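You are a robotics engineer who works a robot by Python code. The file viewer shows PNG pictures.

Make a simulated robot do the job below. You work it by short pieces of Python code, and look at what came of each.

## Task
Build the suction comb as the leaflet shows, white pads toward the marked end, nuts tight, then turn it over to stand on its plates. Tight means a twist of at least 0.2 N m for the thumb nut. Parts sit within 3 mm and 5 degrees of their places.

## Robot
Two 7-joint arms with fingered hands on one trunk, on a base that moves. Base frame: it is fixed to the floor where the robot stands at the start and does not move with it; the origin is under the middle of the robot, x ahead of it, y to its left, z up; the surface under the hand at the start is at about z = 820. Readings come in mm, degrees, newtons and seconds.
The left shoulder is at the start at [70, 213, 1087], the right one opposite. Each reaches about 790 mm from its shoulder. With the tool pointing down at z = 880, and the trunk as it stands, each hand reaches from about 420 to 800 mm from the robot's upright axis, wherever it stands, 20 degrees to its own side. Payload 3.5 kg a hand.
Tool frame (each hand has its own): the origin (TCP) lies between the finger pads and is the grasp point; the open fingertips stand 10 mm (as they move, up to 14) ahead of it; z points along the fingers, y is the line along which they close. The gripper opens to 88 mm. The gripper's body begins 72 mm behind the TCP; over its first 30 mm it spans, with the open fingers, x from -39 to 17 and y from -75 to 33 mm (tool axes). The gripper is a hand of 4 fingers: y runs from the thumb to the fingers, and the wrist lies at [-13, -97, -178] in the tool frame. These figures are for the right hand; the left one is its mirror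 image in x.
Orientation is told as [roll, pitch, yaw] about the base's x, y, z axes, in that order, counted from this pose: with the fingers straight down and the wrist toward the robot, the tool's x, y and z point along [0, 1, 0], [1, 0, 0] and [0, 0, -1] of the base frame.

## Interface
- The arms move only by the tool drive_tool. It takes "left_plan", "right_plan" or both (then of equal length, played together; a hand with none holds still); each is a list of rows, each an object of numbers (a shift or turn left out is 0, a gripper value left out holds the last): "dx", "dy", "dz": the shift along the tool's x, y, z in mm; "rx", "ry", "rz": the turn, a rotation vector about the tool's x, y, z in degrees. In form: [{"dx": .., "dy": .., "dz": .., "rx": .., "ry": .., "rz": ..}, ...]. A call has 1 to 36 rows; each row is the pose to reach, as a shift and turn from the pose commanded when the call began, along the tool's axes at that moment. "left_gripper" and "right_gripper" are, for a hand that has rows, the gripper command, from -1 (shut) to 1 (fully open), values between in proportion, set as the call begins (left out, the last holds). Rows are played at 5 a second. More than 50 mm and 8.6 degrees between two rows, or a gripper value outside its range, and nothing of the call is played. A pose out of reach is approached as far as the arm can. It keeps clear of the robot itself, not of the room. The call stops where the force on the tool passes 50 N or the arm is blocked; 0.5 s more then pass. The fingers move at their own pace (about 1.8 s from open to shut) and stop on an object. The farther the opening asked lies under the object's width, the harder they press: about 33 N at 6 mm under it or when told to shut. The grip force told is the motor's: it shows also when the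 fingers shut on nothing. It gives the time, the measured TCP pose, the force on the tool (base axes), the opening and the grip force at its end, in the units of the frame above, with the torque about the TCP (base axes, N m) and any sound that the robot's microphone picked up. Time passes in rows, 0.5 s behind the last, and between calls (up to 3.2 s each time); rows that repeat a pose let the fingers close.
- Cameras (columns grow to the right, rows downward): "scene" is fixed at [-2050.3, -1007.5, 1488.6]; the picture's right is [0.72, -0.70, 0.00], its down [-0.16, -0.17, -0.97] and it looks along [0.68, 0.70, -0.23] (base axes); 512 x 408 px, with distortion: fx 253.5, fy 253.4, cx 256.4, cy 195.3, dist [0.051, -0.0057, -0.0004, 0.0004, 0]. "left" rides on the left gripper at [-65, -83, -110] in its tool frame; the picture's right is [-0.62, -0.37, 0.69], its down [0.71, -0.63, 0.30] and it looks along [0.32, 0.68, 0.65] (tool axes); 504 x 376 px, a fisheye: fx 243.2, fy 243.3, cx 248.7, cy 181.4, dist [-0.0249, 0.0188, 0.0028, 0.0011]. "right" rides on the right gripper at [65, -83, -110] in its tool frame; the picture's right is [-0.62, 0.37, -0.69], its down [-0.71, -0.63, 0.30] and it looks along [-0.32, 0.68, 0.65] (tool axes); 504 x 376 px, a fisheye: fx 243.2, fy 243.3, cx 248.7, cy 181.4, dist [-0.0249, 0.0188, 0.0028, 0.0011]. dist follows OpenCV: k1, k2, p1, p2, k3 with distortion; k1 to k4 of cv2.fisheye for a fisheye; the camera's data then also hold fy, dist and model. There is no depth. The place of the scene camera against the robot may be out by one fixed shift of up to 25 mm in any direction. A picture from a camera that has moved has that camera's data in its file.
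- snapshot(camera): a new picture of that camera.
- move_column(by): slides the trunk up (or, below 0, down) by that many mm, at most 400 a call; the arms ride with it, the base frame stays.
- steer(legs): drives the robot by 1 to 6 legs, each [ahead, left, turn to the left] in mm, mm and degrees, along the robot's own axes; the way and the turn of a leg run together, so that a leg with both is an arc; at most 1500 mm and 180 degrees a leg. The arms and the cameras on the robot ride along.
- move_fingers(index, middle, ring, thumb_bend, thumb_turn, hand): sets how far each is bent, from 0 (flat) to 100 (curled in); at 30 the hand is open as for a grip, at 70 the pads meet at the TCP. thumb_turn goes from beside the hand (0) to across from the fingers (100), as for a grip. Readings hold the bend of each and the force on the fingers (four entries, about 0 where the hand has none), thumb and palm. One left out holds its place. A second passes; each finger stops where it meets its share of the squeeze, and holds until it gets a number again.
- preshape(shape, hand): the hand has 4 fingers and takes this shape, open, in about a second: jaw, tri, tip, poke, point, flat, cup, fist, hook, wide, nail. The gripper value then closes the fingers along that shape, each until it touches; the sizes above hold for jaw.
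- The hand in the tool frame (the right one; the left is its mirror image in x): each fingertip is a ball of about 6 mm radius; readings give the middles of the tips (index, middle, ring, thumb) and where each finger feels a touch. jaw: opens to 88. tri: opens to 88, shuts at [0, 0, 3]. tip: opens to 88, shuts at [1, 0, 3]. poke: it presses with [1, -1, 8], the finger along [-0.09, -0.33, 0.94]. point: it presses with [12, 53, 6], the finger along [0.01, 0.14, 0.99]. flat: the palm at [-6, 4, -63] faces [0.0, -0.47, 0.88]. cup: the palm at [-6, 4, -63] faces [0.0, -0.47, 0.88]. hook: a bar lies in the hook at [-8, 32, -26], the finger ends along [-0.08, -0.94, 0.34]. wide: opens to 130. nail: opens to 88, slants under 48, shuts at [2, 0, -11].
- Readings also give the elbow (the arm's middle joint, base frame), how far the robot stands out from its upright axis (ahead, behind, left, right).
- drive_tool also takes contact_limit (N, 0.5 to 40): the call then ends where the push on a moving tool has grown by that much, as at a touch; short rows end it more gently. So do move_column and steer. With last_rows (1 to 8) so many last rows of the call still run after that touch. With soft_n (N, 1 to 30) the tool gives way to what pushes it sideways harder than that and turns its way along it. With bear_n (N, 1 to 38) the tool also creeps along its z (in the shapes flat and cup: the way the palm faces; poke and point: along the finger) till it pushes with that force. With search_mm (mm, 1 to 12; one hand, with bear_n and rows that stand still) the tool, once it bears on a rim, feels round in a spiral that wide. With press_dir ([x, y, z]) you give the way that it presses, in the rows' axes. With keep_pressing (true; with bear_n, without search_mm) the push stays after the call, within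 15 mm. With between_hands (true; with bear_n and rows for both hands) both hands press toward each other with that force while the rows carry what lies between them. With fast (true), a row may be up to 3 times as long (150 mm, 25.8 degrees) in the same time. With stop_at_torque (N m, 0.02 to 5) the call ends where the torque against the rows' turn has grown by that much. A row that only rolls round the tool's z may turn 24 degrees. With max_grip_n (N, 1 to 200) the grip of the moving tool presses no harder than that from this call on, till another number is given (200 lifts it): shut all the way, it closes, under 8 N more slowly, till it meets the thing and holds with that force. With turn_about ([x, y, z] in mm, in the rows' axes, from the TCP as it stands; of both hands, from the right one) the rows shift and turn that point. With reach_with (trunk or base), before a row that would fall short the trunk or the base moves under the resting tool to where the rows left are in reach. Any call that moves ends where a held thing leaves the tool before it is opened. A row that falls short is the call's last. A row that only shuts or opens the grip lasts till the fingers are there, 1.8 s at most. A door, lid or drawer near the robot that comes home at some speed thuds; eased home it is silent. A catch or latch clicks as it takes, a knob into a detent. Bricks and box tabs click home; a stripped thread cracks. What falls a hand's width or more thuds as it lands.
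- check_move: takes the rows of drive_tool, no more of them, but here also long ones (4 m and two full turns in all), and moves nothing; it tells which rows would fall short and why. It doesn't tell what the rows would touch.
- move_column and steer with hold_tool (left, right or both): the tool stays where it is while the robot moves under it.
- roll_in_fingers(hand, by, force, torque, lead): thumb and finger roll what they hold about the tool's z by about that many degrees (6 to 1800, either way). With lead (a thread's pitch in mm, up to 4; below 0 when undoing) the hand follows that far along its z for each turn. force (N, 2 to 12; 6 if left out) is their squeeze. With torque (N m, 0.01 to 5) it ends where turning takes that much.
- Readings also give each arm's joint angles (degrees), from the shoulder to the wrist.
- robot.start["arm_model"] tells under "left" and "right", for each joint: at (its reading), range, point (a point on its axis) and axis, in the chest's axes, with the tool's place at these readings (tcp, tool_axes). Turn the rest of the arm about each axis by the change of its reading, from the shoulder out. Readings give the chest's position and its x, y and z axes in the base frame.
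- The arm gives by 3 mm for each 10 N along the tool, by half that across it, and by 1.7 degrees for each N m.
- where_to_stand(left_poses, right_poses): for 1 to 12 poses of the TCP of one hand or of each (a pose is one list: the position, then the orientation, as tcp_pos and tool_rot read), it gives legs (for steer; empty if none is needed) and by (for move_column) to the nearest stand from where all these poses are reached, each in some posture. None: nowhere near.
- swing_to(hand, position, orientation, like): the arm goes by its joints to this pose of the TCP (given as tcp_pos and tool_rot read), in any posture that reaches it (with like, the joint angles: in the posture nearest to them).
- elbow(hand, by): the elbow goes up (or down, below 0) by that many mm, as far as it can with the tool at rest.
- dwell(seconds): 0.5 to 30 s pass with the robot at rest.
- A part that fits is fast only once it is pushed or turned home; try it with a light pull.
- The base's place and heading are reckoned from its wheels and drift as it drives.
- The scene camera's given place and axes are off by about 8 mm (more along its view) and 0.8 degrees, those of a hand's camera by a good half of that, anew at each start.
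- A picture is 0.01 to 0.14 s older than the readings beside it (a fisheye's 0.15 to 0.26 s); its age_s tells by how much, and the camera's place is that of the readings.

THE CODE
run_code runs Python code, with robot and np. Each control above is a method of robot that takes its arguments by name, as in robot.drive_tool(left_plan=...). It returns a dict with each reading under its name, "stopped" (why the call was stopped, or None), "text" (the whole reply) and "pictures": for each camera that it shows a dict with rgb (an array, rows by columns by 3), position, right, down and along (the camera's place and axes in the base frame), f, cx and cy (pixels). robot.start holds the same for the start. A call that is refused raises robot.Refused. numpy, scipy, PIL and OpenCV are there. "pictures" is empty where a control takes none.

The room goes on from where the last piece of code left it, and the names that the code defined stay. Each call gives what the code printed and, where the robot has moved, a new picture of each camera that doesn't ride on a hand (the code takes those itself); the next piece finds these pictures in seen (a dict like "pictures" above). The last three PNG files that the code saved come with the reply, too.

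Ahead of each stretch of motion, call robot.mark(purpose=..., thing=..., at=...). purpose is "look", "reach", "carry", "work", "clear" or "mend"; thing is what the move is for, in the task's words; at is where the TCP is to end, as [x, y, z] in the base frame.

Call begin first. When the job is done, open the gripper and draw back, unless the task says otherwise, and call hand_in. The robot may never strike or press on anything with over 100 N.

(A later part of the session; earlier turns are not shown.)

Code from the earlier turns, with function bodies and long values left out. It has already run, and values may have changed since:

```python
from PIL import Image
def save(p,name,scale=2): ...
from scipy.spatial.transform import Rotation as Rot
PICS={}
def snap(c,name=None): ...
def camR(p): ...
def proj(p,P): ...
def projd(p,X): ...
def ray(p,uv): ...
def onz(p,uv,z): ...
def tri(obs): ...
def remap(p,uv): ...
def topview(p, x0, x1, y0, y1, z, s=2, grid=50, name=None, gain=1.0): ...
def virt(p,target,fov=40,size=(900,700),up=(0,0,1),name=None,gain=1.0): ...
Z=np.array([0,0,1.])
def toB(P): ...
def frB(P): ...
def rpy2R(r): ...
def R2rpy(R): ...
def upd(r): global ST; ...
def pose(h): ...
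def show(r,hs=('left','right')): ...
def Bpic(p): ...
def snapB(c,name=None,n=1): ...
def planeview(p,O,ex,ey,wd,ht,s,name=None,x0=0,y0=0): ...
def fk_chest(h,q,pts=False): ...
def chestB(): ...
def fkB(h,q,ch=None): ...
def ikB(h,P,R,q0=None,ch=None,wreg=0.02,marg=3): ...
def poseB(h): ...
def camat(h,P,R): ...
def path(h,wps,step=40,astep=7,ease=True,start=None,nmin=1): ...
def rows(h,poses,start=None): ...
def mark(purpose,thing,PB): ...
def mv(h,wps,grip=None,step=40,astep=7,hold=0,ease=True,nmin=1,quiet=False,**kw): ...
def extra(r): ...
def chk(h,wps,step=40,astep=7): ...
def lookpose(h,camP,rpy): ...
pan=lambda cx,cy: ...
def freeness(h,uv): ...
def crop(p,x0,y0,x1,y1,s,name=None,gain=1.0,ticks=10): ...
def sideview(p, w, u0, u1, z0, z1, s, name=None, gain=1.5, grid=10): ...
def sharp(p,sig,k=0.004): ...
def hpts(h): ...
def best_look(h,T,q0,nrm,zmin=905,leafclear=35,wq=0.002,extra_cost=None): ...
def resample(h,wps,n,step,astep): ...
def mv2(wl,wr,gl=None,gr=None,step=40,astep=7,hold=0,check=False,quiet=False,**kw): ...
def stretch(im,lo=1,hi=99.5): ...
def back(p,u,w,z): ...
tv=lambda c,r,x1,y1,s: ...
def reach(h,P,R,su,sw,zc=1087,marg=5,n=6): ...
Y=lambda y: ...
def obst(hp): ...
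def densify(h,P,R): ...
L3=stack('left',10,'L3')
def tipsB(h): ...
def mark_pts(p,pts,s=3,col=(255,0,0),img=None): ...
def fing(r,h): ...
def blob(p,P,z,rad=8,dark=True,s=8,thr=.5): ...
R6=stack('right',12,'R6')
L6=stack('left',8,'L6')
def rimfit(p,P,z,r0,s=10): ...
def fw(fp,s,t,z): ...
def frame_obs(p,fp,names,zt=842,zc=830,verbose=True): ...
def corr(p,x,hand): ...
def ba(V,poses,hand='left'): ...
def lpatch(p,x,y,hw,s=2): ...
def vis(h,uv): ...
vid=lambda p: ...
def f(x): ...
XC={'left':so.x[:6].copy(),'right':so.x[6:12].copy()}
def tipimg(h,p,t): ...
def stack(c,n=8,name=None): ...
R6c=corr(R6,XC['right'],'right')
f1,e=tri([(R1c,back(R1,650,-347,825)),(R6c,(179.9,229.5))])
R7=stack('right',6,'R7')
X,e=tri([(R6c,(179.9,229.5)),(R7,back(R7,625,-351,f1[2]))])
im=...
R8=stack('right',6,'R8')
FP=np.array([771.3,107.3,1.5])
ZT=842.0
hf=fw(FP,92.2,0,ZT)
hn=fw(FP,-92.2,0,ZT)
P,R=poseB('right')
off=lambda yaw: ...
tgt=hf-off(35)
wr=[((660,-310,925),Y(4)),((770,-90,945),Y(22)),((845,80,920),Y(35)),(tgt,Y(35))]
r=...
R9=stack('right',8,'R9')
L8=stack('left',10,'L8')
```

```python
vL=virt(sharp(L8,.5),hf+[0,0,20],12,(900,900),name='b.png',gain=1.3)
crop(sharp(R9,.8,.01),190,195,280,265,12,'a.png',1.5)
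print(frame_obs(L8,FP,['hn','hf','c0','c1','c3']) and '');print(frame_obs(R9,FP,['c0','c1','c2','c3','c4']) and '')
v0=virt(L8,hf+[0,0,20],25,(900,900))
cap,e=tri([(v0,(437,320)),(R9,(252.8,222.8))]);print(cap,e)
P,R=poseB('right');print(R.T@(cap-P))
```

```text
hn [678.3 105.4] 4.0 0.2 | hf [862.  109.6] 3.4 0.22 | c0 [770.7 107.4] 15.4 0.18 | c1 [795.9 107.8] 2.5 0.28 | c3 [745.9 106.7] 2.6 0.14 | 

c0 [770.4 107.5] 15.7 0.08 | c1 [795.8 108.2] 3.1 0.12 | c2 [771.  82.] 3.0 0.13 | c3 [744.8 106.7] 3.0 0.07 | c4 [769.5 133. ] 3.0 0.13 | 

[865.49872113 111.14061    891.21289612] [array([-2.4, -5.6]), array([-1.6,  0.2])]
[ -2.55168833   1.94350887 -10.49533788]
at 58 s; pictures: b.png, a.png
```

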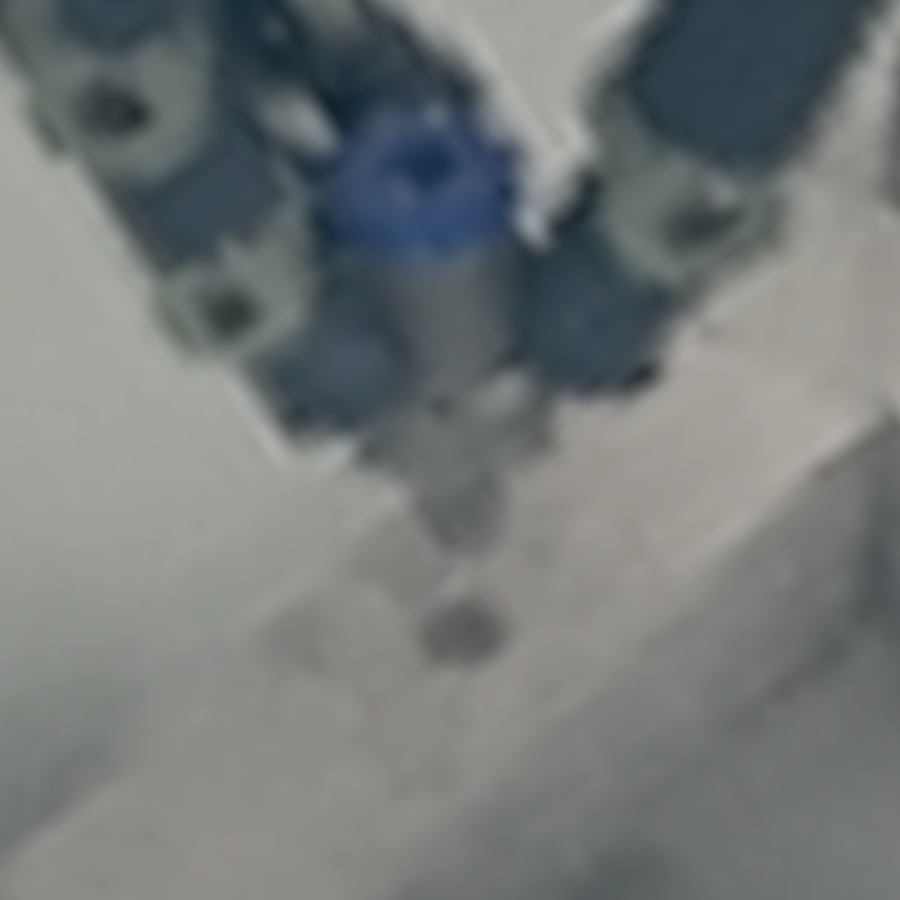

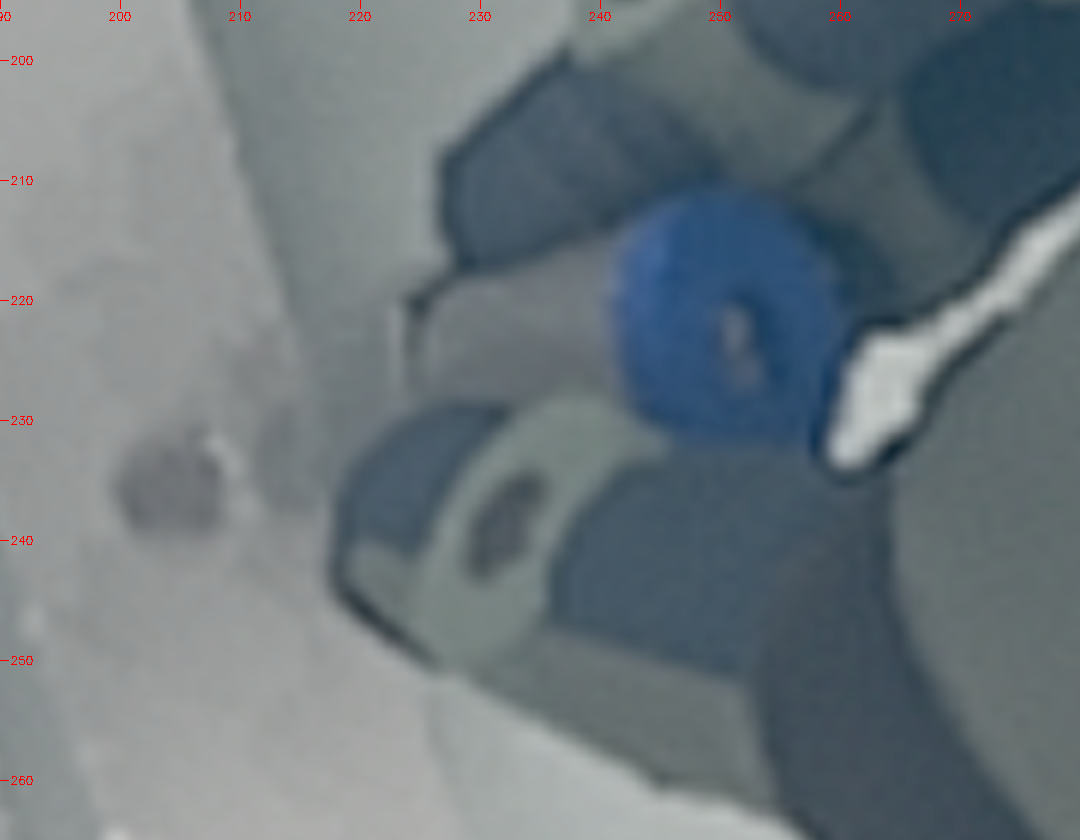

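```python
stem,e=tri([(vL,(460,520)),(R9,(215.5,233.5))]);print(stem,e)
hole,e=tri([(vL,(463,630)),(R9,(204.3,235.5))]);print(hole,e)
cap,e=tri([(vL,(424,168)),(R9,(252.0,222.6))]);print(cap,e)
ax=(cap-stem)/np.linalg.norm(cap-stem);print(ax,np.linalg.norm(cap-stem),R.T@(stem-P),R.T@ax)
```

```text
[862.6266755  110.30661203 856.28999106] [array([-6.4, -9.8]), array([-1.3,  0.2])]
[861.71437122 110.76003277 844.21104377] [array([-4.2, -5.8]), array([-0.8,  0.2])]
[864.960558   111.33368489 891.77927646] [array([-2.6, -5.9]), array([-0.8,  0.1])]
[0.06559393 0.02886595 0.99742879] 35.580770987207835 [-1.34373939 -0.88749476 24.41998503] [-0.0209405   0.07028823 -0.9973069 ]
at 58 s; pictures: none, as the robot has not moved
```

```python
P,R=poseB('right')
dR=Rot.from_rotvec(np.cross(ax,Z)).as_matrix();Rn=dR@R
Pn=hole+[0,0,2.5]-dR@(stem-P);print(Pn)
mark('work','the first fitting',Pn-[0,0,11])
r=mv('right',[(Pn,Rn)],step=5,astep=2,contact_limit=5,max_grip_n=24)
P,R=poseB('right')
r=upd(robot.drive_tool(right_plan=[{}]*6,bear_n=14,search_mm=3,press_dir=[float(x) for x in R.T@(-Z)]));show(r,('right',));extra(r);fing(r,'right')
L9=stack('left',8);vL=virt(sharp(L9,.5),hf+[0,0,20],14,(800,800),name='b.png',gain=1.3)
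```

```text
[859.97173195 111.80481998 871.09957754]
t 58.8 stopped None
right B [860.  111.8 871. ] rpyB [-1.2 -3.7 35.1] F [-0.8 -0.4 -1.4] T [ 0.05 -0.01 -0.02] open 6.9 grip 17.0 q [109.4, -22.0, 12.3, 45.2, -2.9, -22.3, -10.8]
   > right_touch: [[4.3, 5.4, 2.8], [-6.6, 7.2, 7.3], -, [-1.8, -7.2, 2.3]]
   > right joints allow a turn about the tool's z of: [0.0, -20.0]
t 69.2 stopped stopped in row 6 (right hand): it sank and bears again, or is held from two sides; the commanded pose is now the measured one
right B [860.9 111.9 860.4] rpyB [-1.4 -4.3 35.2] F [-4.2 -0.6  3.7] T [-0.04 -0.01 -0.02] open 0.8 grip 23.7 q [106.7, -22.4, 11.4, 42.9, -2.8, -21.5, -11.3]
   > left_mean force: [-0.02, -0.02, -0.01]
   > right_mean force: [-0.43, -0.14, 5.62]
   > right_touch: [[3.9, 6.5, 6.0], [-7.1, 4.4, 8.0], -, [2.2, -7.1, 6.0]]
   > right joints allow a turn about the tool's z of: [0.0, -20.0]
   > the right tool went since the first touch: [2.9, -0.1, -9.9]
   > heard: snap
   > stopped in row 6 (right hand): it sank and bears again, or is held from two sides; the commanded pose is now the measured one
  tips [[4.9, 6.3, 3.3], [-11.0, 6.3, 2.9], [-23.1, 0.3, 0.6], [3.5, -6.2, 0.8]] ff [24.1, 16.3, 0.0, 0.0, 22.9, 0.1] bend [70.0, 70.0, 72.0, 68.0, 100.0]
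at 69 s; pictures: scene, b.png
```

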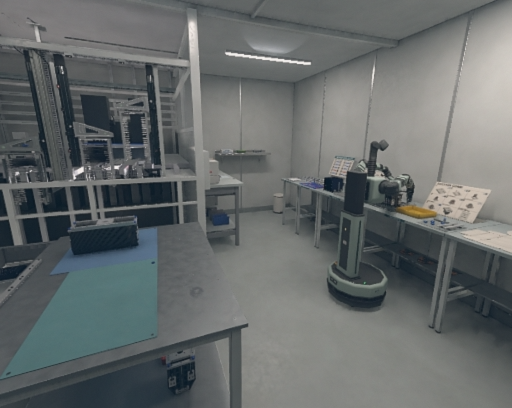

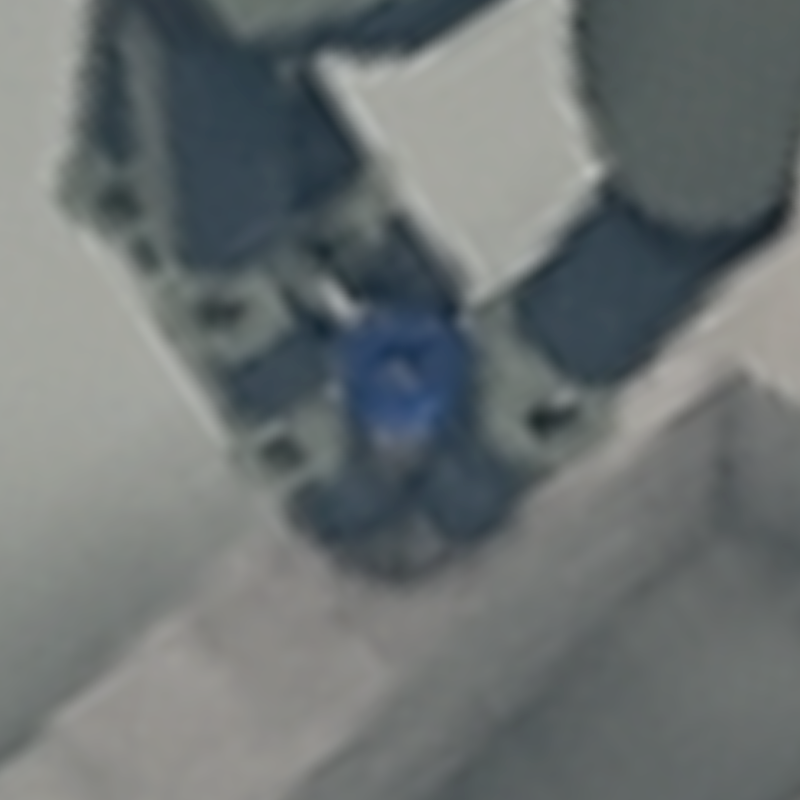

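```python
P,R=poseB('right')
mark('work','the first fitting',P+[0,0,2])
r=mv('right',[(P+[0,0,2.5],R)],step=1,ease=False,hold=2,max_grip_n=12);fing(r,'right')
L9=stack('left',6);vL=virt(sharp(L9,.5),hf+[0,0,20],14,(800,800),name='b.png',gain=1.3)
```

```text
t 70.3 stopped None
right B [863.7 112.2 859.3] rpyB [-1.6 -4.3 35.1] F [-2.  -1.5 -1. ] T [-0.02 -0.02 -0.05] open 1.2 grip 12.3 q [106.8, -22.4, 11.3, 42.7, -2.6, -21.8, -11.2]
   > left_mean force: [0.12, -0.25, -0.18]
   > right_mean force: [-2.4, -0.14, -0.36]
   > right_touch: [[6.4, 4.0, 6.3], [-6.6, 4.6, 7.8], -, [3.3, -8.0, 5.3]]
   > right joints allow a turn about the tool's z of: [0.0, -20.0]
  tips [[6.3, 5.3, 2.1], [-9.6, 6.2, 4.7], [-23.1, 0.3, 0.6], [5.3, -6.8, 2.0]] ff [11.5, 9.6, 0.0, 0.1, 13.6, 0.1] bend [70.0, 69.0, 72.0, 68.0, 99.0]
at 70 s; pictures: scene, b.png
```

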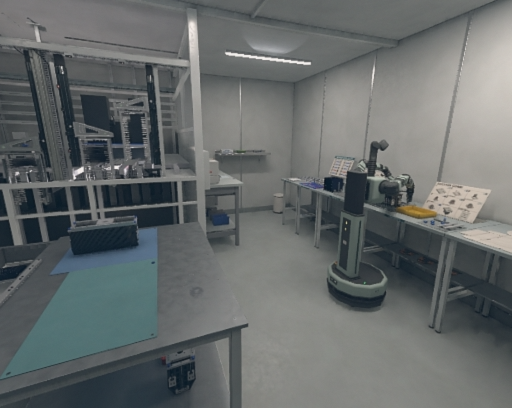

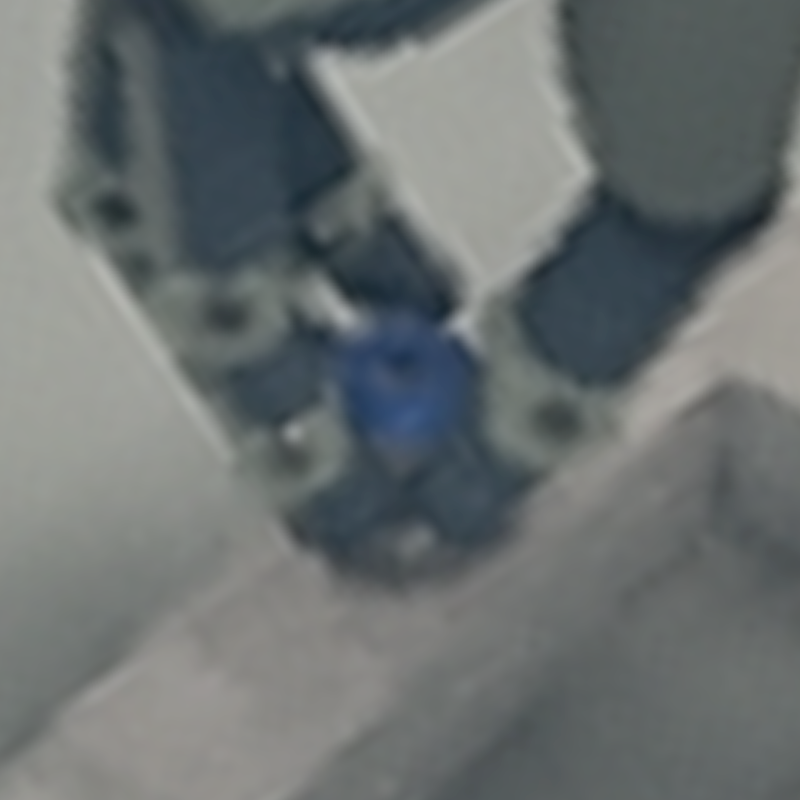

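```python
P,R=poseB('right')
r=mv('right',[(P+[0,0,4],R)],step=1,ease=False,hold=2,contact_limit=4);fing(r,'right')
L9=stack('left',6);vL=virt(sharp(L9,.5),hf+[0,0,20],14,(800,800),name='b.png',gain=1.3)
```

```text
t 71.6 stopped stopped in row 4 (right hand): the force on the tool changed by as much as was asked; the commanded pose now lies on the row's line, as far along as the tool got
right B [863.7 112.3 859.4] rpyB [-1.6 -4.1 35.1] F [-1.7  0.3 -0.9] T [-0.02 -0.04 -0.01] open 1.1 grip 12.6 q [106.8, -22.4, 11.3, 42.7, -2.6, -22.0, -11.2]
   > right_touch: [[5.9, 4.8, 5.2], [-5.4, 4.0, 7.9], -, [3.1, -7.4, 4.8]]
   > right joints allow a turn about the tool's z of: [0.0, -20.0]
   > stopped in row 4 (right hand): the force on the tool changed by as much as was asked; the commanded pose now lies on the row's line, as far along as the tool got
  tips [[5.9, 5.2, 2.9], [-9.6, 6.2, 4.7], [-23.1, 0.3, 0.6], [5.3, -6.8, 2.0]] ff [10.8, 9.4, 0.0, 0.0, 11.7, 0.1] bend [70.0, 69.0, 72.0, 68.0, 99.0]
at 72 s; pictures: scene, b.png
```

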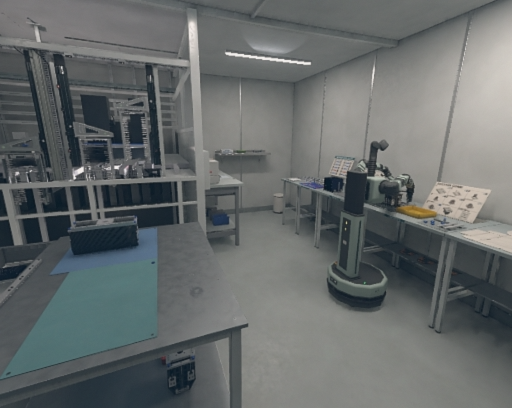

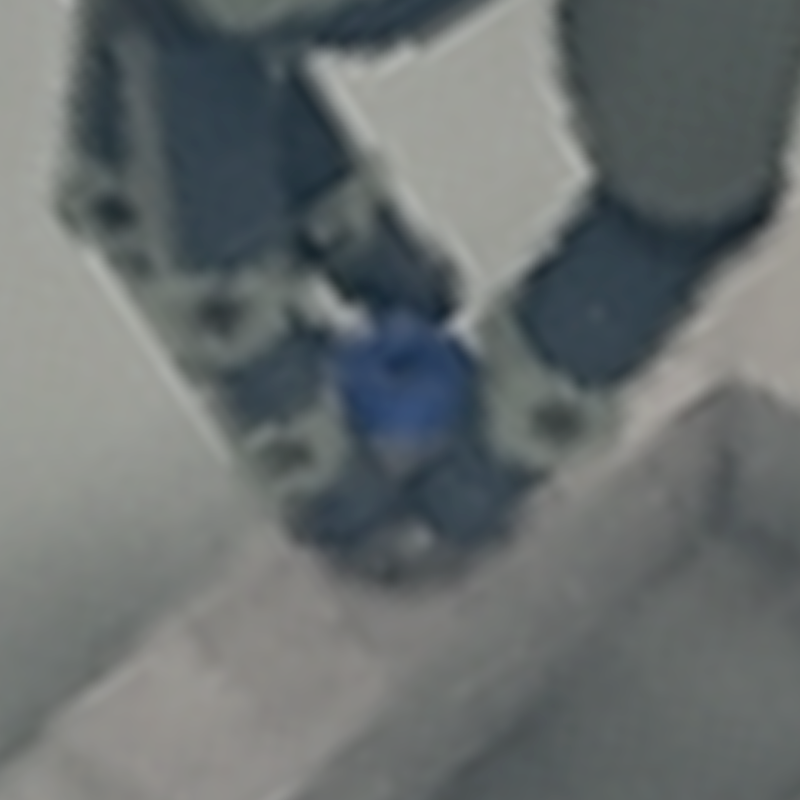

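```python
P,R=poseB('right')
mark('clear','the first fitting',P+[0,0,35])
r=mv('right',[(P,R)],grip=-0.2,hold=0,quiet=True)
tg2=np.array([628.5,-403,852])
mark('reach','the second fitting',tg2)
r=mv('right',[(P+[0,0,35],R),((830,55,930),Y(33)),((755,-110,945),Y(20)),((650,-360,920),Y(3)),(tg2+[0,0,30],Y(0))],step=42);fing(r,'right')
L9=stack('left',8);vL=virt(sharp(L9,.5),hf+[0,0,10],14,(700,700),name='b.png',gain=1.3)
R7=stack('right',6)
Image.fromarray(np.hstack([topview(sharp(R7,.8,.01),605,655,-430,-380,z,9,10) for z in(833,859.5)])).save('a.png')
```

```text
t 77.8 stopped None
right B [ 628.5 -402.7  882.6] rpyB [-0.2  0.1  0.2] F [ 0.3 -1.3 -0.3] T [0.   0.   0.02] open 34.4 grip 0.1 q [157.9, 31.8, -31.8, 119.5, -13.0, 2.7, -43.3]
   > right joints allow a turn about the tool's z of: [240.0, -200.0]
  tips [[5.5, 24.3, 4.7], [-8.9, 22.6, 3.6], [-22.5, 23.0, 1.0], [-0.4, -24.9, 2.3]] ff [0.0, 0.0, 0.0, 0.0, 0.0, 0.1] bend [54.0, 54.0, 54.0, 54.0, 100.0]
at 78 s; pictures: scene, b.png, a.png
```

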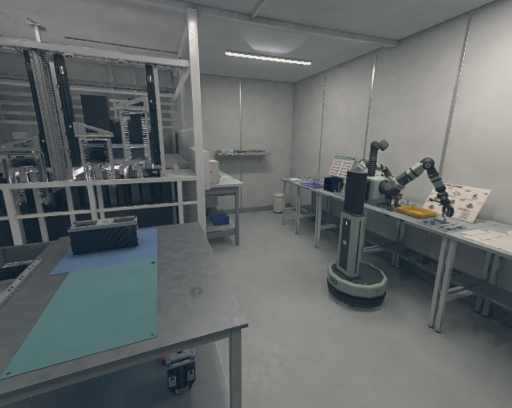

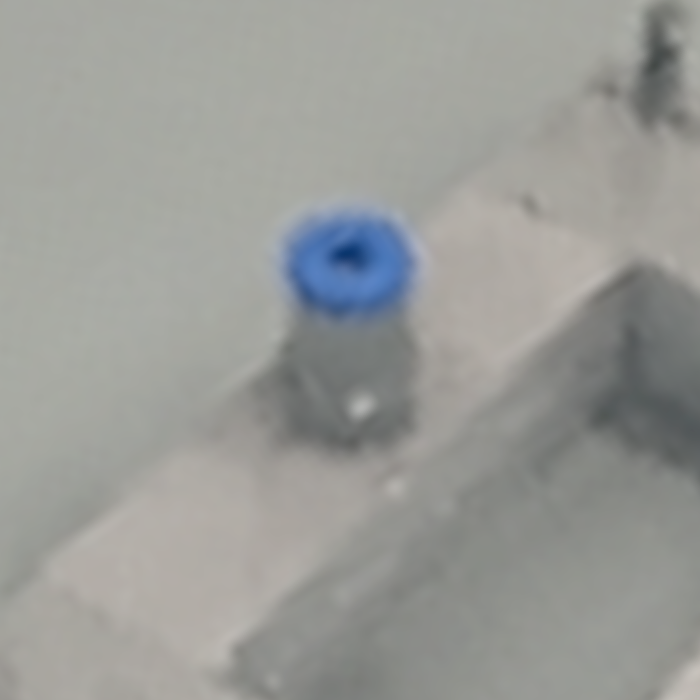

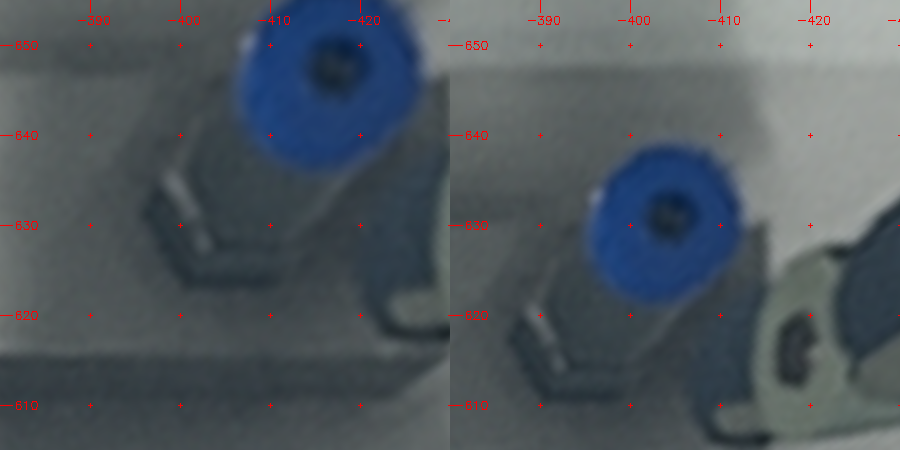

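```python
mark('reach','the second fitting',(630,-403.4,852))
r=mv('right',[((630,-403.4,852),Y(0))],step=8,contact_limit=5)
assert r['stopped'] is None
P,R=poseB('right')
r=mv('right',[(P,R)],grip=-1,hold=3,max_grip_n=13);fing(r,'right')
hn=fw(np.array([770.6,107.4,1.3]),-92.2,0,ZT)
tgt=hn-off(122);tgt[2]=881
P,R=poseB('right')
mark('carry','the second fitting',tgt)
wr=[(P+[0,0,25],R),((650,-360,925),Y(12)),((705,-150,960),Y(62)),((715,45,945),Y(112)),(tgt+[3,-3,25],Y(122)),(tgt,Y(122))]
chk('right',wr)
```

```text
t 79.7 stopped None
right B [ 629.1 -403.3  851.7] rpyB [ 0.3  0.  -0.4] F [ 0.1 -0.1 -0.2] T [ 0.01  0.01 -0.04] open 34.4 grip 0.2 q [152.7, 35.2, -30.2, 118.3, -14.1, 6.6, -44.9]
   > right joints allow a turn about the tool's z of: [240.0, -200.0]
t 81.8 stopped None
right B [ 628.8 -402.9  851.4] rpyB [ 0.3  0.  -0.4] F [-0.7 -0.4  1.9] T [-0.02 -0.03 -0.04] open 6.8 grip 13.0 q [152.8, 35.2, -30.2, 118.3, -14.1, 6.6, -44.9]
   > left_mean force: [0.01, 0.05, 0.12]
   > right_mean force: [0.05, -0.14, 0.65]
   > right_touch: [[5.1, 5.1, 5.1], [-6.3, 3.6, 5.3], -, [-0.2, -8.7, 2.7]]
   > right joints allow a turn about the tool's z of: [240.0, -200.0]
  tips [[6.1, 7.0, 4.3], [-9.0, 6.1, 2.7], [-23.2, 0.9, 1.3], [-0.3, -14.2, 1.8]] ff [7.3, 2.4, 0.1, 0.0, 9.4, 0.1] bend [67.0, 70.0, 71.0, 63.0, 100.0]
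every row is in reach
right fingertips at the last pose, as now bent (base frame): [[657.0, -153.0, 876.0], [673.0, -152.0, 877.0], [687.0, -155.0, 880.0], [667.0, -173.0, 878.0]]
at 82 s; pictures: scene
```

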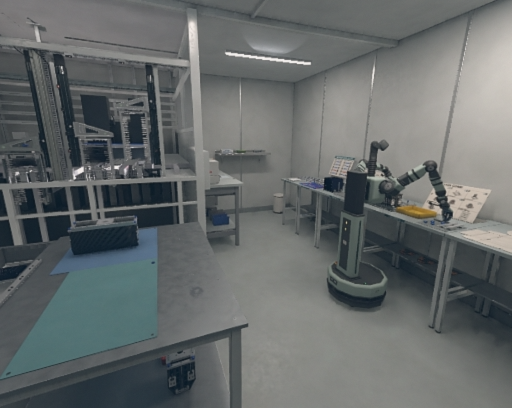

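```python
tgt=hn-Y(122)@np.array([-1.2,-2.5,0]);tgt[2]=881
r=mv('right',[(P+[0,0,22],R)],step=8,contact_limit=12);fing(r,'right')
assert r['stopped'] is None
wr=[((650,-360,925),Y(12)),((705,-150,960),Y(62)),((718,45,945),Y(112)),(tgt+[4,-4,28],Y(122)),(tgt,Y(122))]
r=mv('right',wr,step=40,hold=1);fing(r,'right')
R9=stack('right',8,'R9');L8=stack('left',10,'L8')
vL=virt(sharp(L8,.5),hn+[0,0,20],12,(900,900),name='b.png',gain=1.3)
crop(sharp(R9,.8,.01),190,195,280,265,12,'a.png',1.5);save(R9,'c.png')
```

```text
t 83.2 stopped None
right B [ 630.1 -403.5  874.3] rpyB [ 0.3  0.  -0.4] F [ 0.1  0.  -0.5] T [ 0.01 -0.02 -0.01] open 5.1 grip 12.9 q [156.4, 32.8, -31.4, 119.0, -13.4, 3.8, -43.3]
   > right_touch: [[3.6, 5.6, 4.4], [-6.5, 4.6, 5.3], -, [-0.2, -8.0, 3.2]]
   > right joints allow a turn about the tool's z of: [240.0, -200.0]
  tips [[4.6, 9.4, 3.8], [-10.3, 6.4, 2.3], [-23.2, 0.9, 1.3], [0.1, -12.4, 2.2]] ff [9.1, 3.6, 0.1, 0.1, 11.2, 0.0] bend [66.0, 70.0, 71.0, 64.0, 100.0]
t 88.7 stopped None
right B [672.5 106.7 878.6] rpyB [  0.2   0.2 122.1] F [ 0.3  0.6 -1. ] T [-0.    0.01  0.  ] open 5.5 grip 12.8 q [114.4, -12.5, 21.6, 60.8, -39.5, -55.0, -68.7]
   > right_touch: [[4.0, 5.0, 3.8], [-5.8, 4.0, 6.2], -, [0.4, -8.8, 2.9]]
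   > right joints allow a turn about the tool's z of: [70.0, -40.0]
  tips [[5.5, 7.8, 3.4], [-8.8, 6.1, 3.6], [-23.2, 0.9, 1.3], [0.1, -12.4, 2.2]] ff [11.0, 6.1, 0.1, 0.0, 11.7, 0.1] bend [67.0, 70.0, 71.0, 63.0, 100.0]
at 89 s; pictures: scene, b.png, a.png, c.png
```

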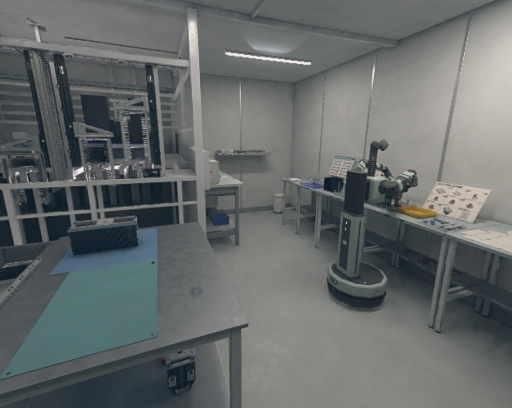

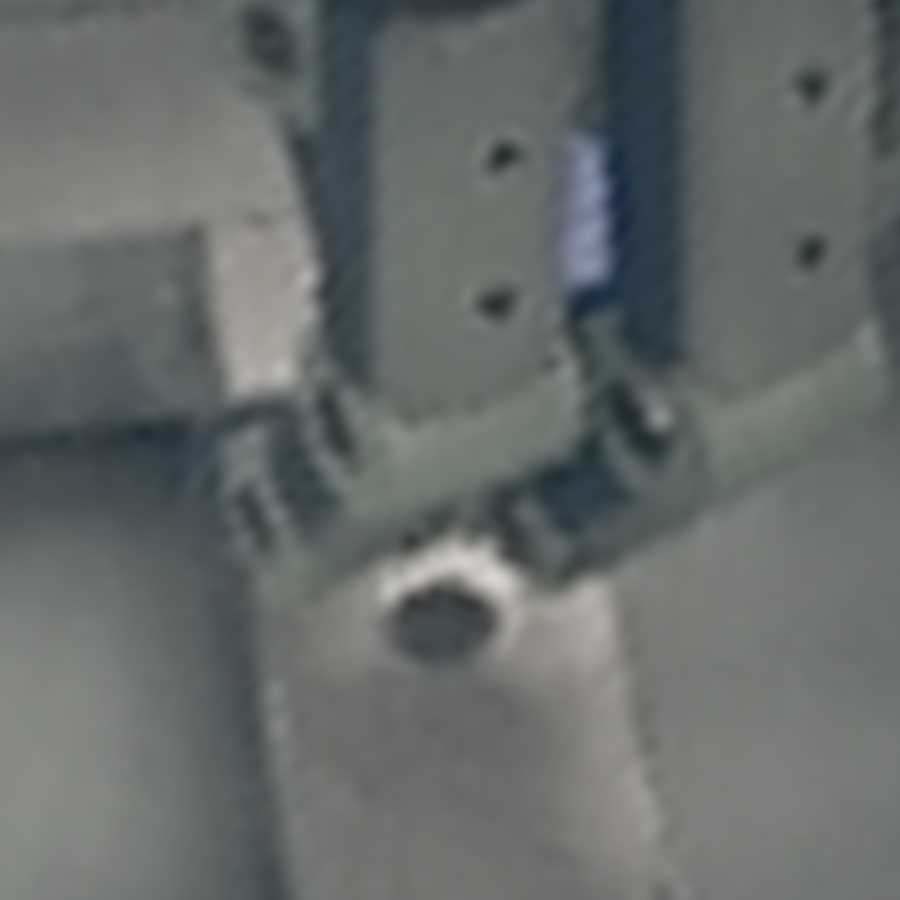

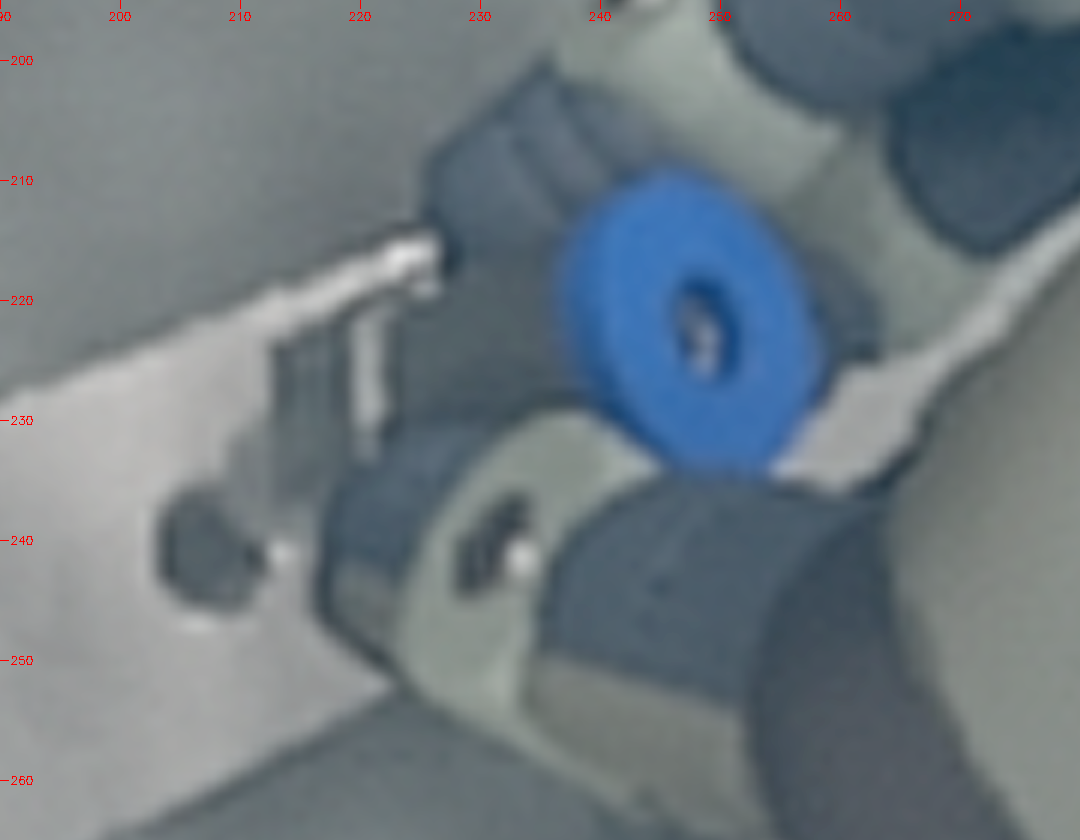

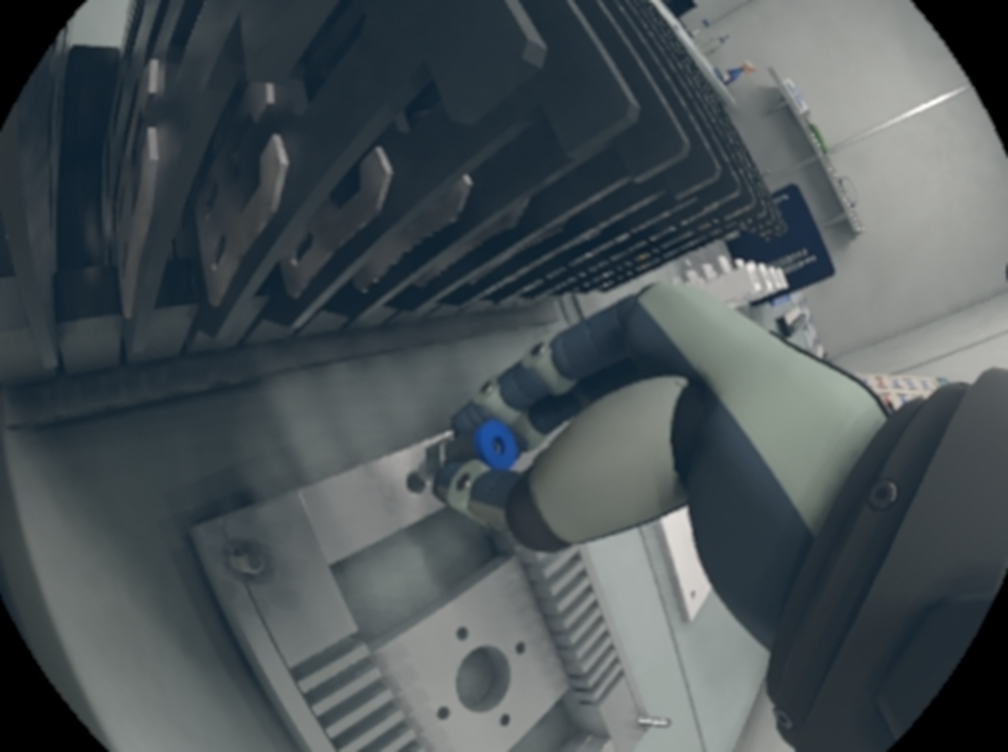

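```python
P,R=poseB('right')
def on_plane(p,uv,O,n):
    d=ray(p,uv);return p['position']+d*((O-p['position'])@n)/(d@n)
for x in(-2,-1,0,1):
    c=on_plane(R9,(248.7,222.5),P+R[:,0]*x,R[:,0]);s=on_plane(R9,(213,234.5),P+R[:,0]*x,R[:,0]);print(x,(R.T@(c-P)).round(1),(R.T@(s-P)).round(1),np.linalg.norm(c-s).round(1))
hole=onz(R9,(207.6,240.9),ZT+.3);print(hole,R.T@(hole-P));frame_obs(R9,FP,['c0','c1','c2','c3','c4']);
```

```text
-2 [ -2.    0.2 -10.2] [-2.  -2.5 24.6] 35.0
-1 [ -1.   -1.1 -11.8] [-1.  -3.8 22.5] 34.4
0 [  0.   -2.4 -13.4] [-0.  -5.  20.4] 33.9
1 [  1.   -3.6 -15. ] [ 1.  -6.3 18.3] 33.4
[679.45790241 107.34046342 842.3       ] [-6.35893577 -2.99160371 36.28868812]
c0 [773.4 110.2] 15.7 0.14 | c1 [798.8 111. ] 2.7 0.14 | c2 [774.1  84.8] 2.9 0.2 | c3 [747.7 109.4] 2.7 0.17 | c4 [772.7 135.9] 2.7 0.15 |
at 89 s; pictures: none, as the robot has not moved
```

```python
frame_obs(L8,FP,['c0','c1','c2','c3','c4'])
stem=P+R@np.array([-1.7,-2.9,24.0]);ax=R@np.array([0,0.07,-1.]);ax/=np.linalg.norm(ax)
dR=Rot.from_rotvec(np.cross(ax,Z)).as_matrix();Rn=dR@R
Pn=hole+[0,0,2.5]-dR@(stem-P);print(Pn)
mark('work','the second fitting',Pn-[0,0,11])
r=mv('right',[(Pn,Rn)],step=5,astep=2,contact_limit=5,max_grip_n=16)
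P,R=poseB('right')
r=upd(robot.drive_tool(right_plan=[{}]*4,bear_n=12,search_mm=3,press_dir=[float(x) for x in R.T@(-Z)]));show(r,('right',));extra(r);fing(r,'right')
R9=stack('right',6);crop(sharp(R9,.8,.01),190,195,280,265,8,'a.png',1.5);
```

```text
c0 [771.9 107.2] 15.5 0.22 | c1 [797.3 107.7] 2.6 0.22 | c2 [772.2  82.4] 2.7 0.13 | c3 [746.9 106.6] 2.6 0.15 | c4 [771.  132.9] 2.5 0.16 | 
[677.37027426 107.46919946 868.94384468]
t 89.9 stopped None
right B [679.2 107.  870. ] rpyB [ -0.1  -4.  122. ] F [ 0.   0.2 -0.6] T [ 0.02  0.01 -0.01] open 4.1 grip 15.7 q [109.5, -10.2, 23.6, 56.8, -40.5, -56.7, -69.5]
   > right_touch: [[5.7, 4.8, 3.8], [-6.6, 4.5, 4.6], -, [-0.4, -7.1, 3.2]]
   > right joints allow a turn about the tool's z of: [90.0, -30.0]
t 92.2 stopped stopped in row 4 (right hand): it sank and bears again, or is held from two sides; the commanded pose is now the measured one
right B [678.3 108.9 858.6] rpyB [ -0.6  -4.4 123.2] F [-2.5 -2.4  0.7] T [-0.04 -0.01  0.04] open 5.9 grip 16.0 q [107.6, -10.6, 23.0, 55.5, -41.0, -56.7, -71.0]
   > left_mean force: [-0.16, -0.13, 0.19]
   > right_mean force: [-0.68, -0.36, 4.78]
   > right_touch: [[1.1, 5.5, 3.6], [-6.4, 2.9, 4.8], -, [1.4, -8.9, 3.2]]
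   > right joints allow a turn about the tool's z of: [90.0, -30.0]
   > the right tool went since the first touch: [-0.5, 0.6, -1.3]
   > heard: snap
   > stopped in row 4 (right hand): it sank and bears again, or is held from two sides; the commanded pose is now the measured one
  tips [[0.2, 8.8, 3.8], [-8.4, 4.8, 1.5], [-23.2, 0.9, 1.3], [0.7, -12.1, 2.6]] ff [13.9, 3.4, 0.0, 0.1, 15.9, 0.1] bend [66.0, 71.0, 71.0, 63.0, 100.0]
at 92 s; pictures: scene, a.png
```

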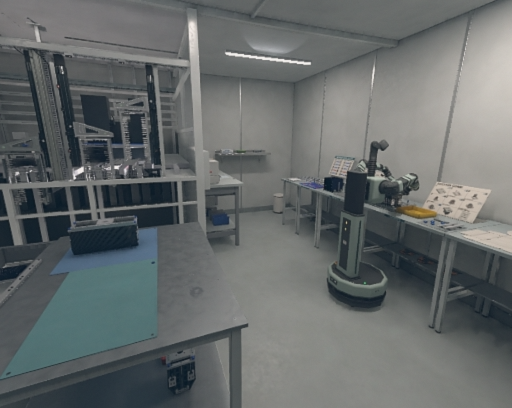

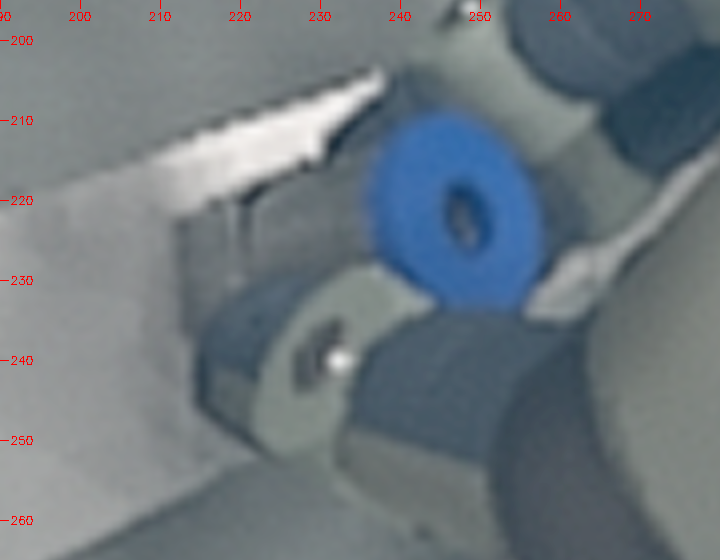

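```python
P,R=poseB('right')
mark('work','the second fitting',P+[0,0,2])
r=mv('right',[(P+[0,0,6],R)],step=1,ease=False,contact_limit=6);fing(r,'right')
R10=stack('right',12,'R10')
crop(sharp(R10,.8,.005),0,0,400,220,3.5,'a.png',1.8,20)
L6c=corr(L6,XC['left'],'left');L3c=corr(L3,XC['left'],'left')
Image.fromarray(np.hstack([topview(sharp(L6c,.5),705,835,25,70,ZT+.3,9,10),topview(sharp(PICS['R9'],.8),705,835,30,75,ZT+.3,9,10),topview(sharp(L3c,.5),825,955,10,55,ZT+.3,9,10)])).save('b.png')
```

```text
t 93.9 stopped stopped in row 6 (right hand): the force on the tool changed by as much as was asked; the commanded pose now lies on the row's line, as far along as the tool got
right B [679.5 109.2 859.7] rpyB [ -0.7  -4.3 123.1] F [-1.1  0.8 -1.3] T [ 0.04 -0.01 -0.04] open 4.3 grip 16.0 q [108.0, -10.5, 22.9, 56.0, -41.1, -56.3, -70.9]
   > right_touch: [[3.0, 5.6, 4.8], [-4.8, 2.6, 7.5], -, [0.8, -9.0, 3.5]]
   > right joints allow a turn about the tool's z of: [90.0, -30.0]
   > stopped in row 6 (right hand): the force on the tool changed by as much as was asked; the commanded pose now lies on the row's line, as far along as the tool got
  tips [[2.5, 9.4, 3.7], [-8.4, 5.0, 3.3], [-23.2, 0.9, 1.3], [0.7, -12.1, 2.6]] ff [12.2, 4.5, 0.0, 0.0, 13.4, 0.1] bend [66.0, 70.0, 71.0, 64.0, 100.0]
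at 94 s; pictures: scene, a.png, b.png
```

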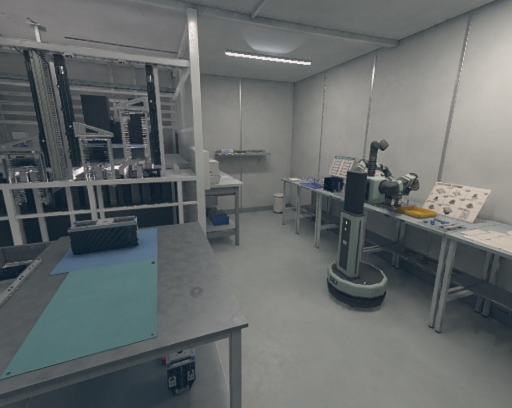

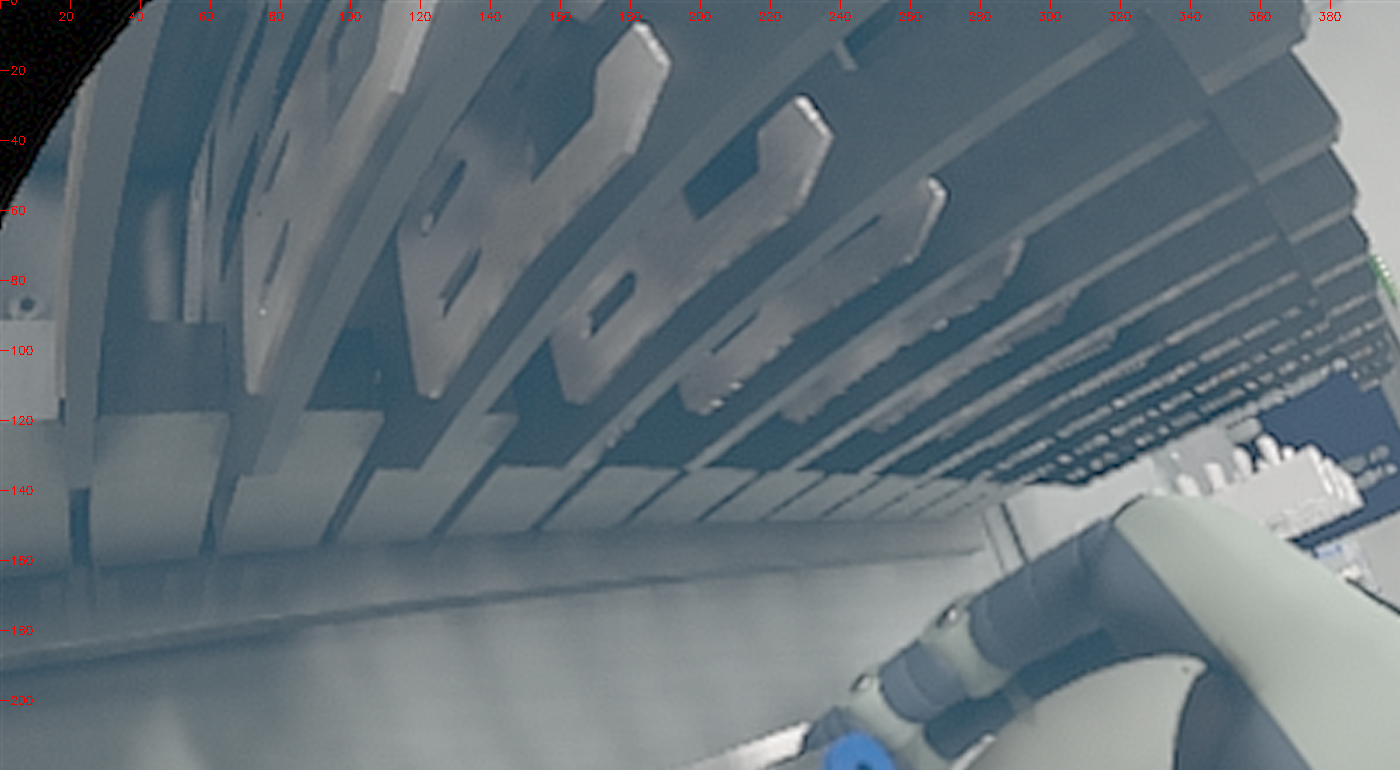

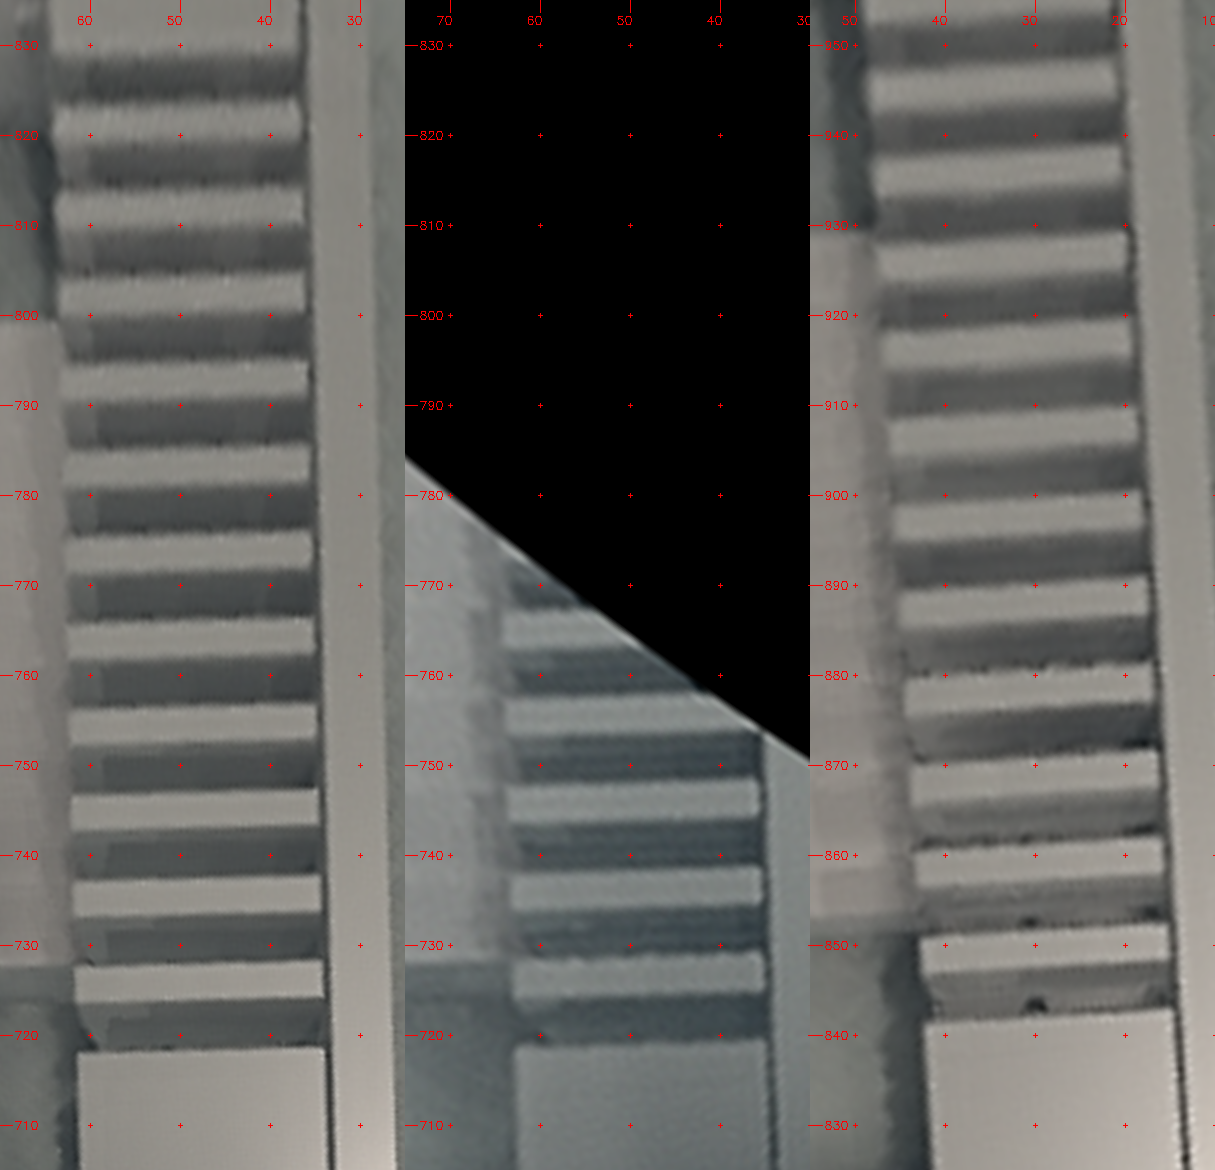

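```python
def railface(p,fp,t,s0,s1,sc=14):
    a=np.radians(fp[2]);es=np.array([np.cos(a),np.sin(a),0])
    return stretch(planeview(p,fw(fp,s0,t,848.),es,-Z,s1-s0,30,sc))
R9c=PICS['R9'];Rf=[q for q in (R9c,)]
Image.fromarray(np.vstack([railface(sharp(L6c,.55,.006),(771.3,107.3,1.5),45,-62,30),railface(sharp(R9c,.8,.005),(773.4,110.2,1.5),45,-62,30),railface(sharp(L3c,.55,.006),(892.6,90,3.6),45,-62,30)])).save('a.png')
im=stretch(planeview(sharp(R10,.8,.005),np.array([623,80,960.]),np.array([0,-1.,0]),-Z,100,140,8));Image.fromarray(im).save('b.png');print(R10['position'])
```

```text
[673.63149615  -4.8486496  965.03509431]
at 94 s; pictures: a.png, b.png
```

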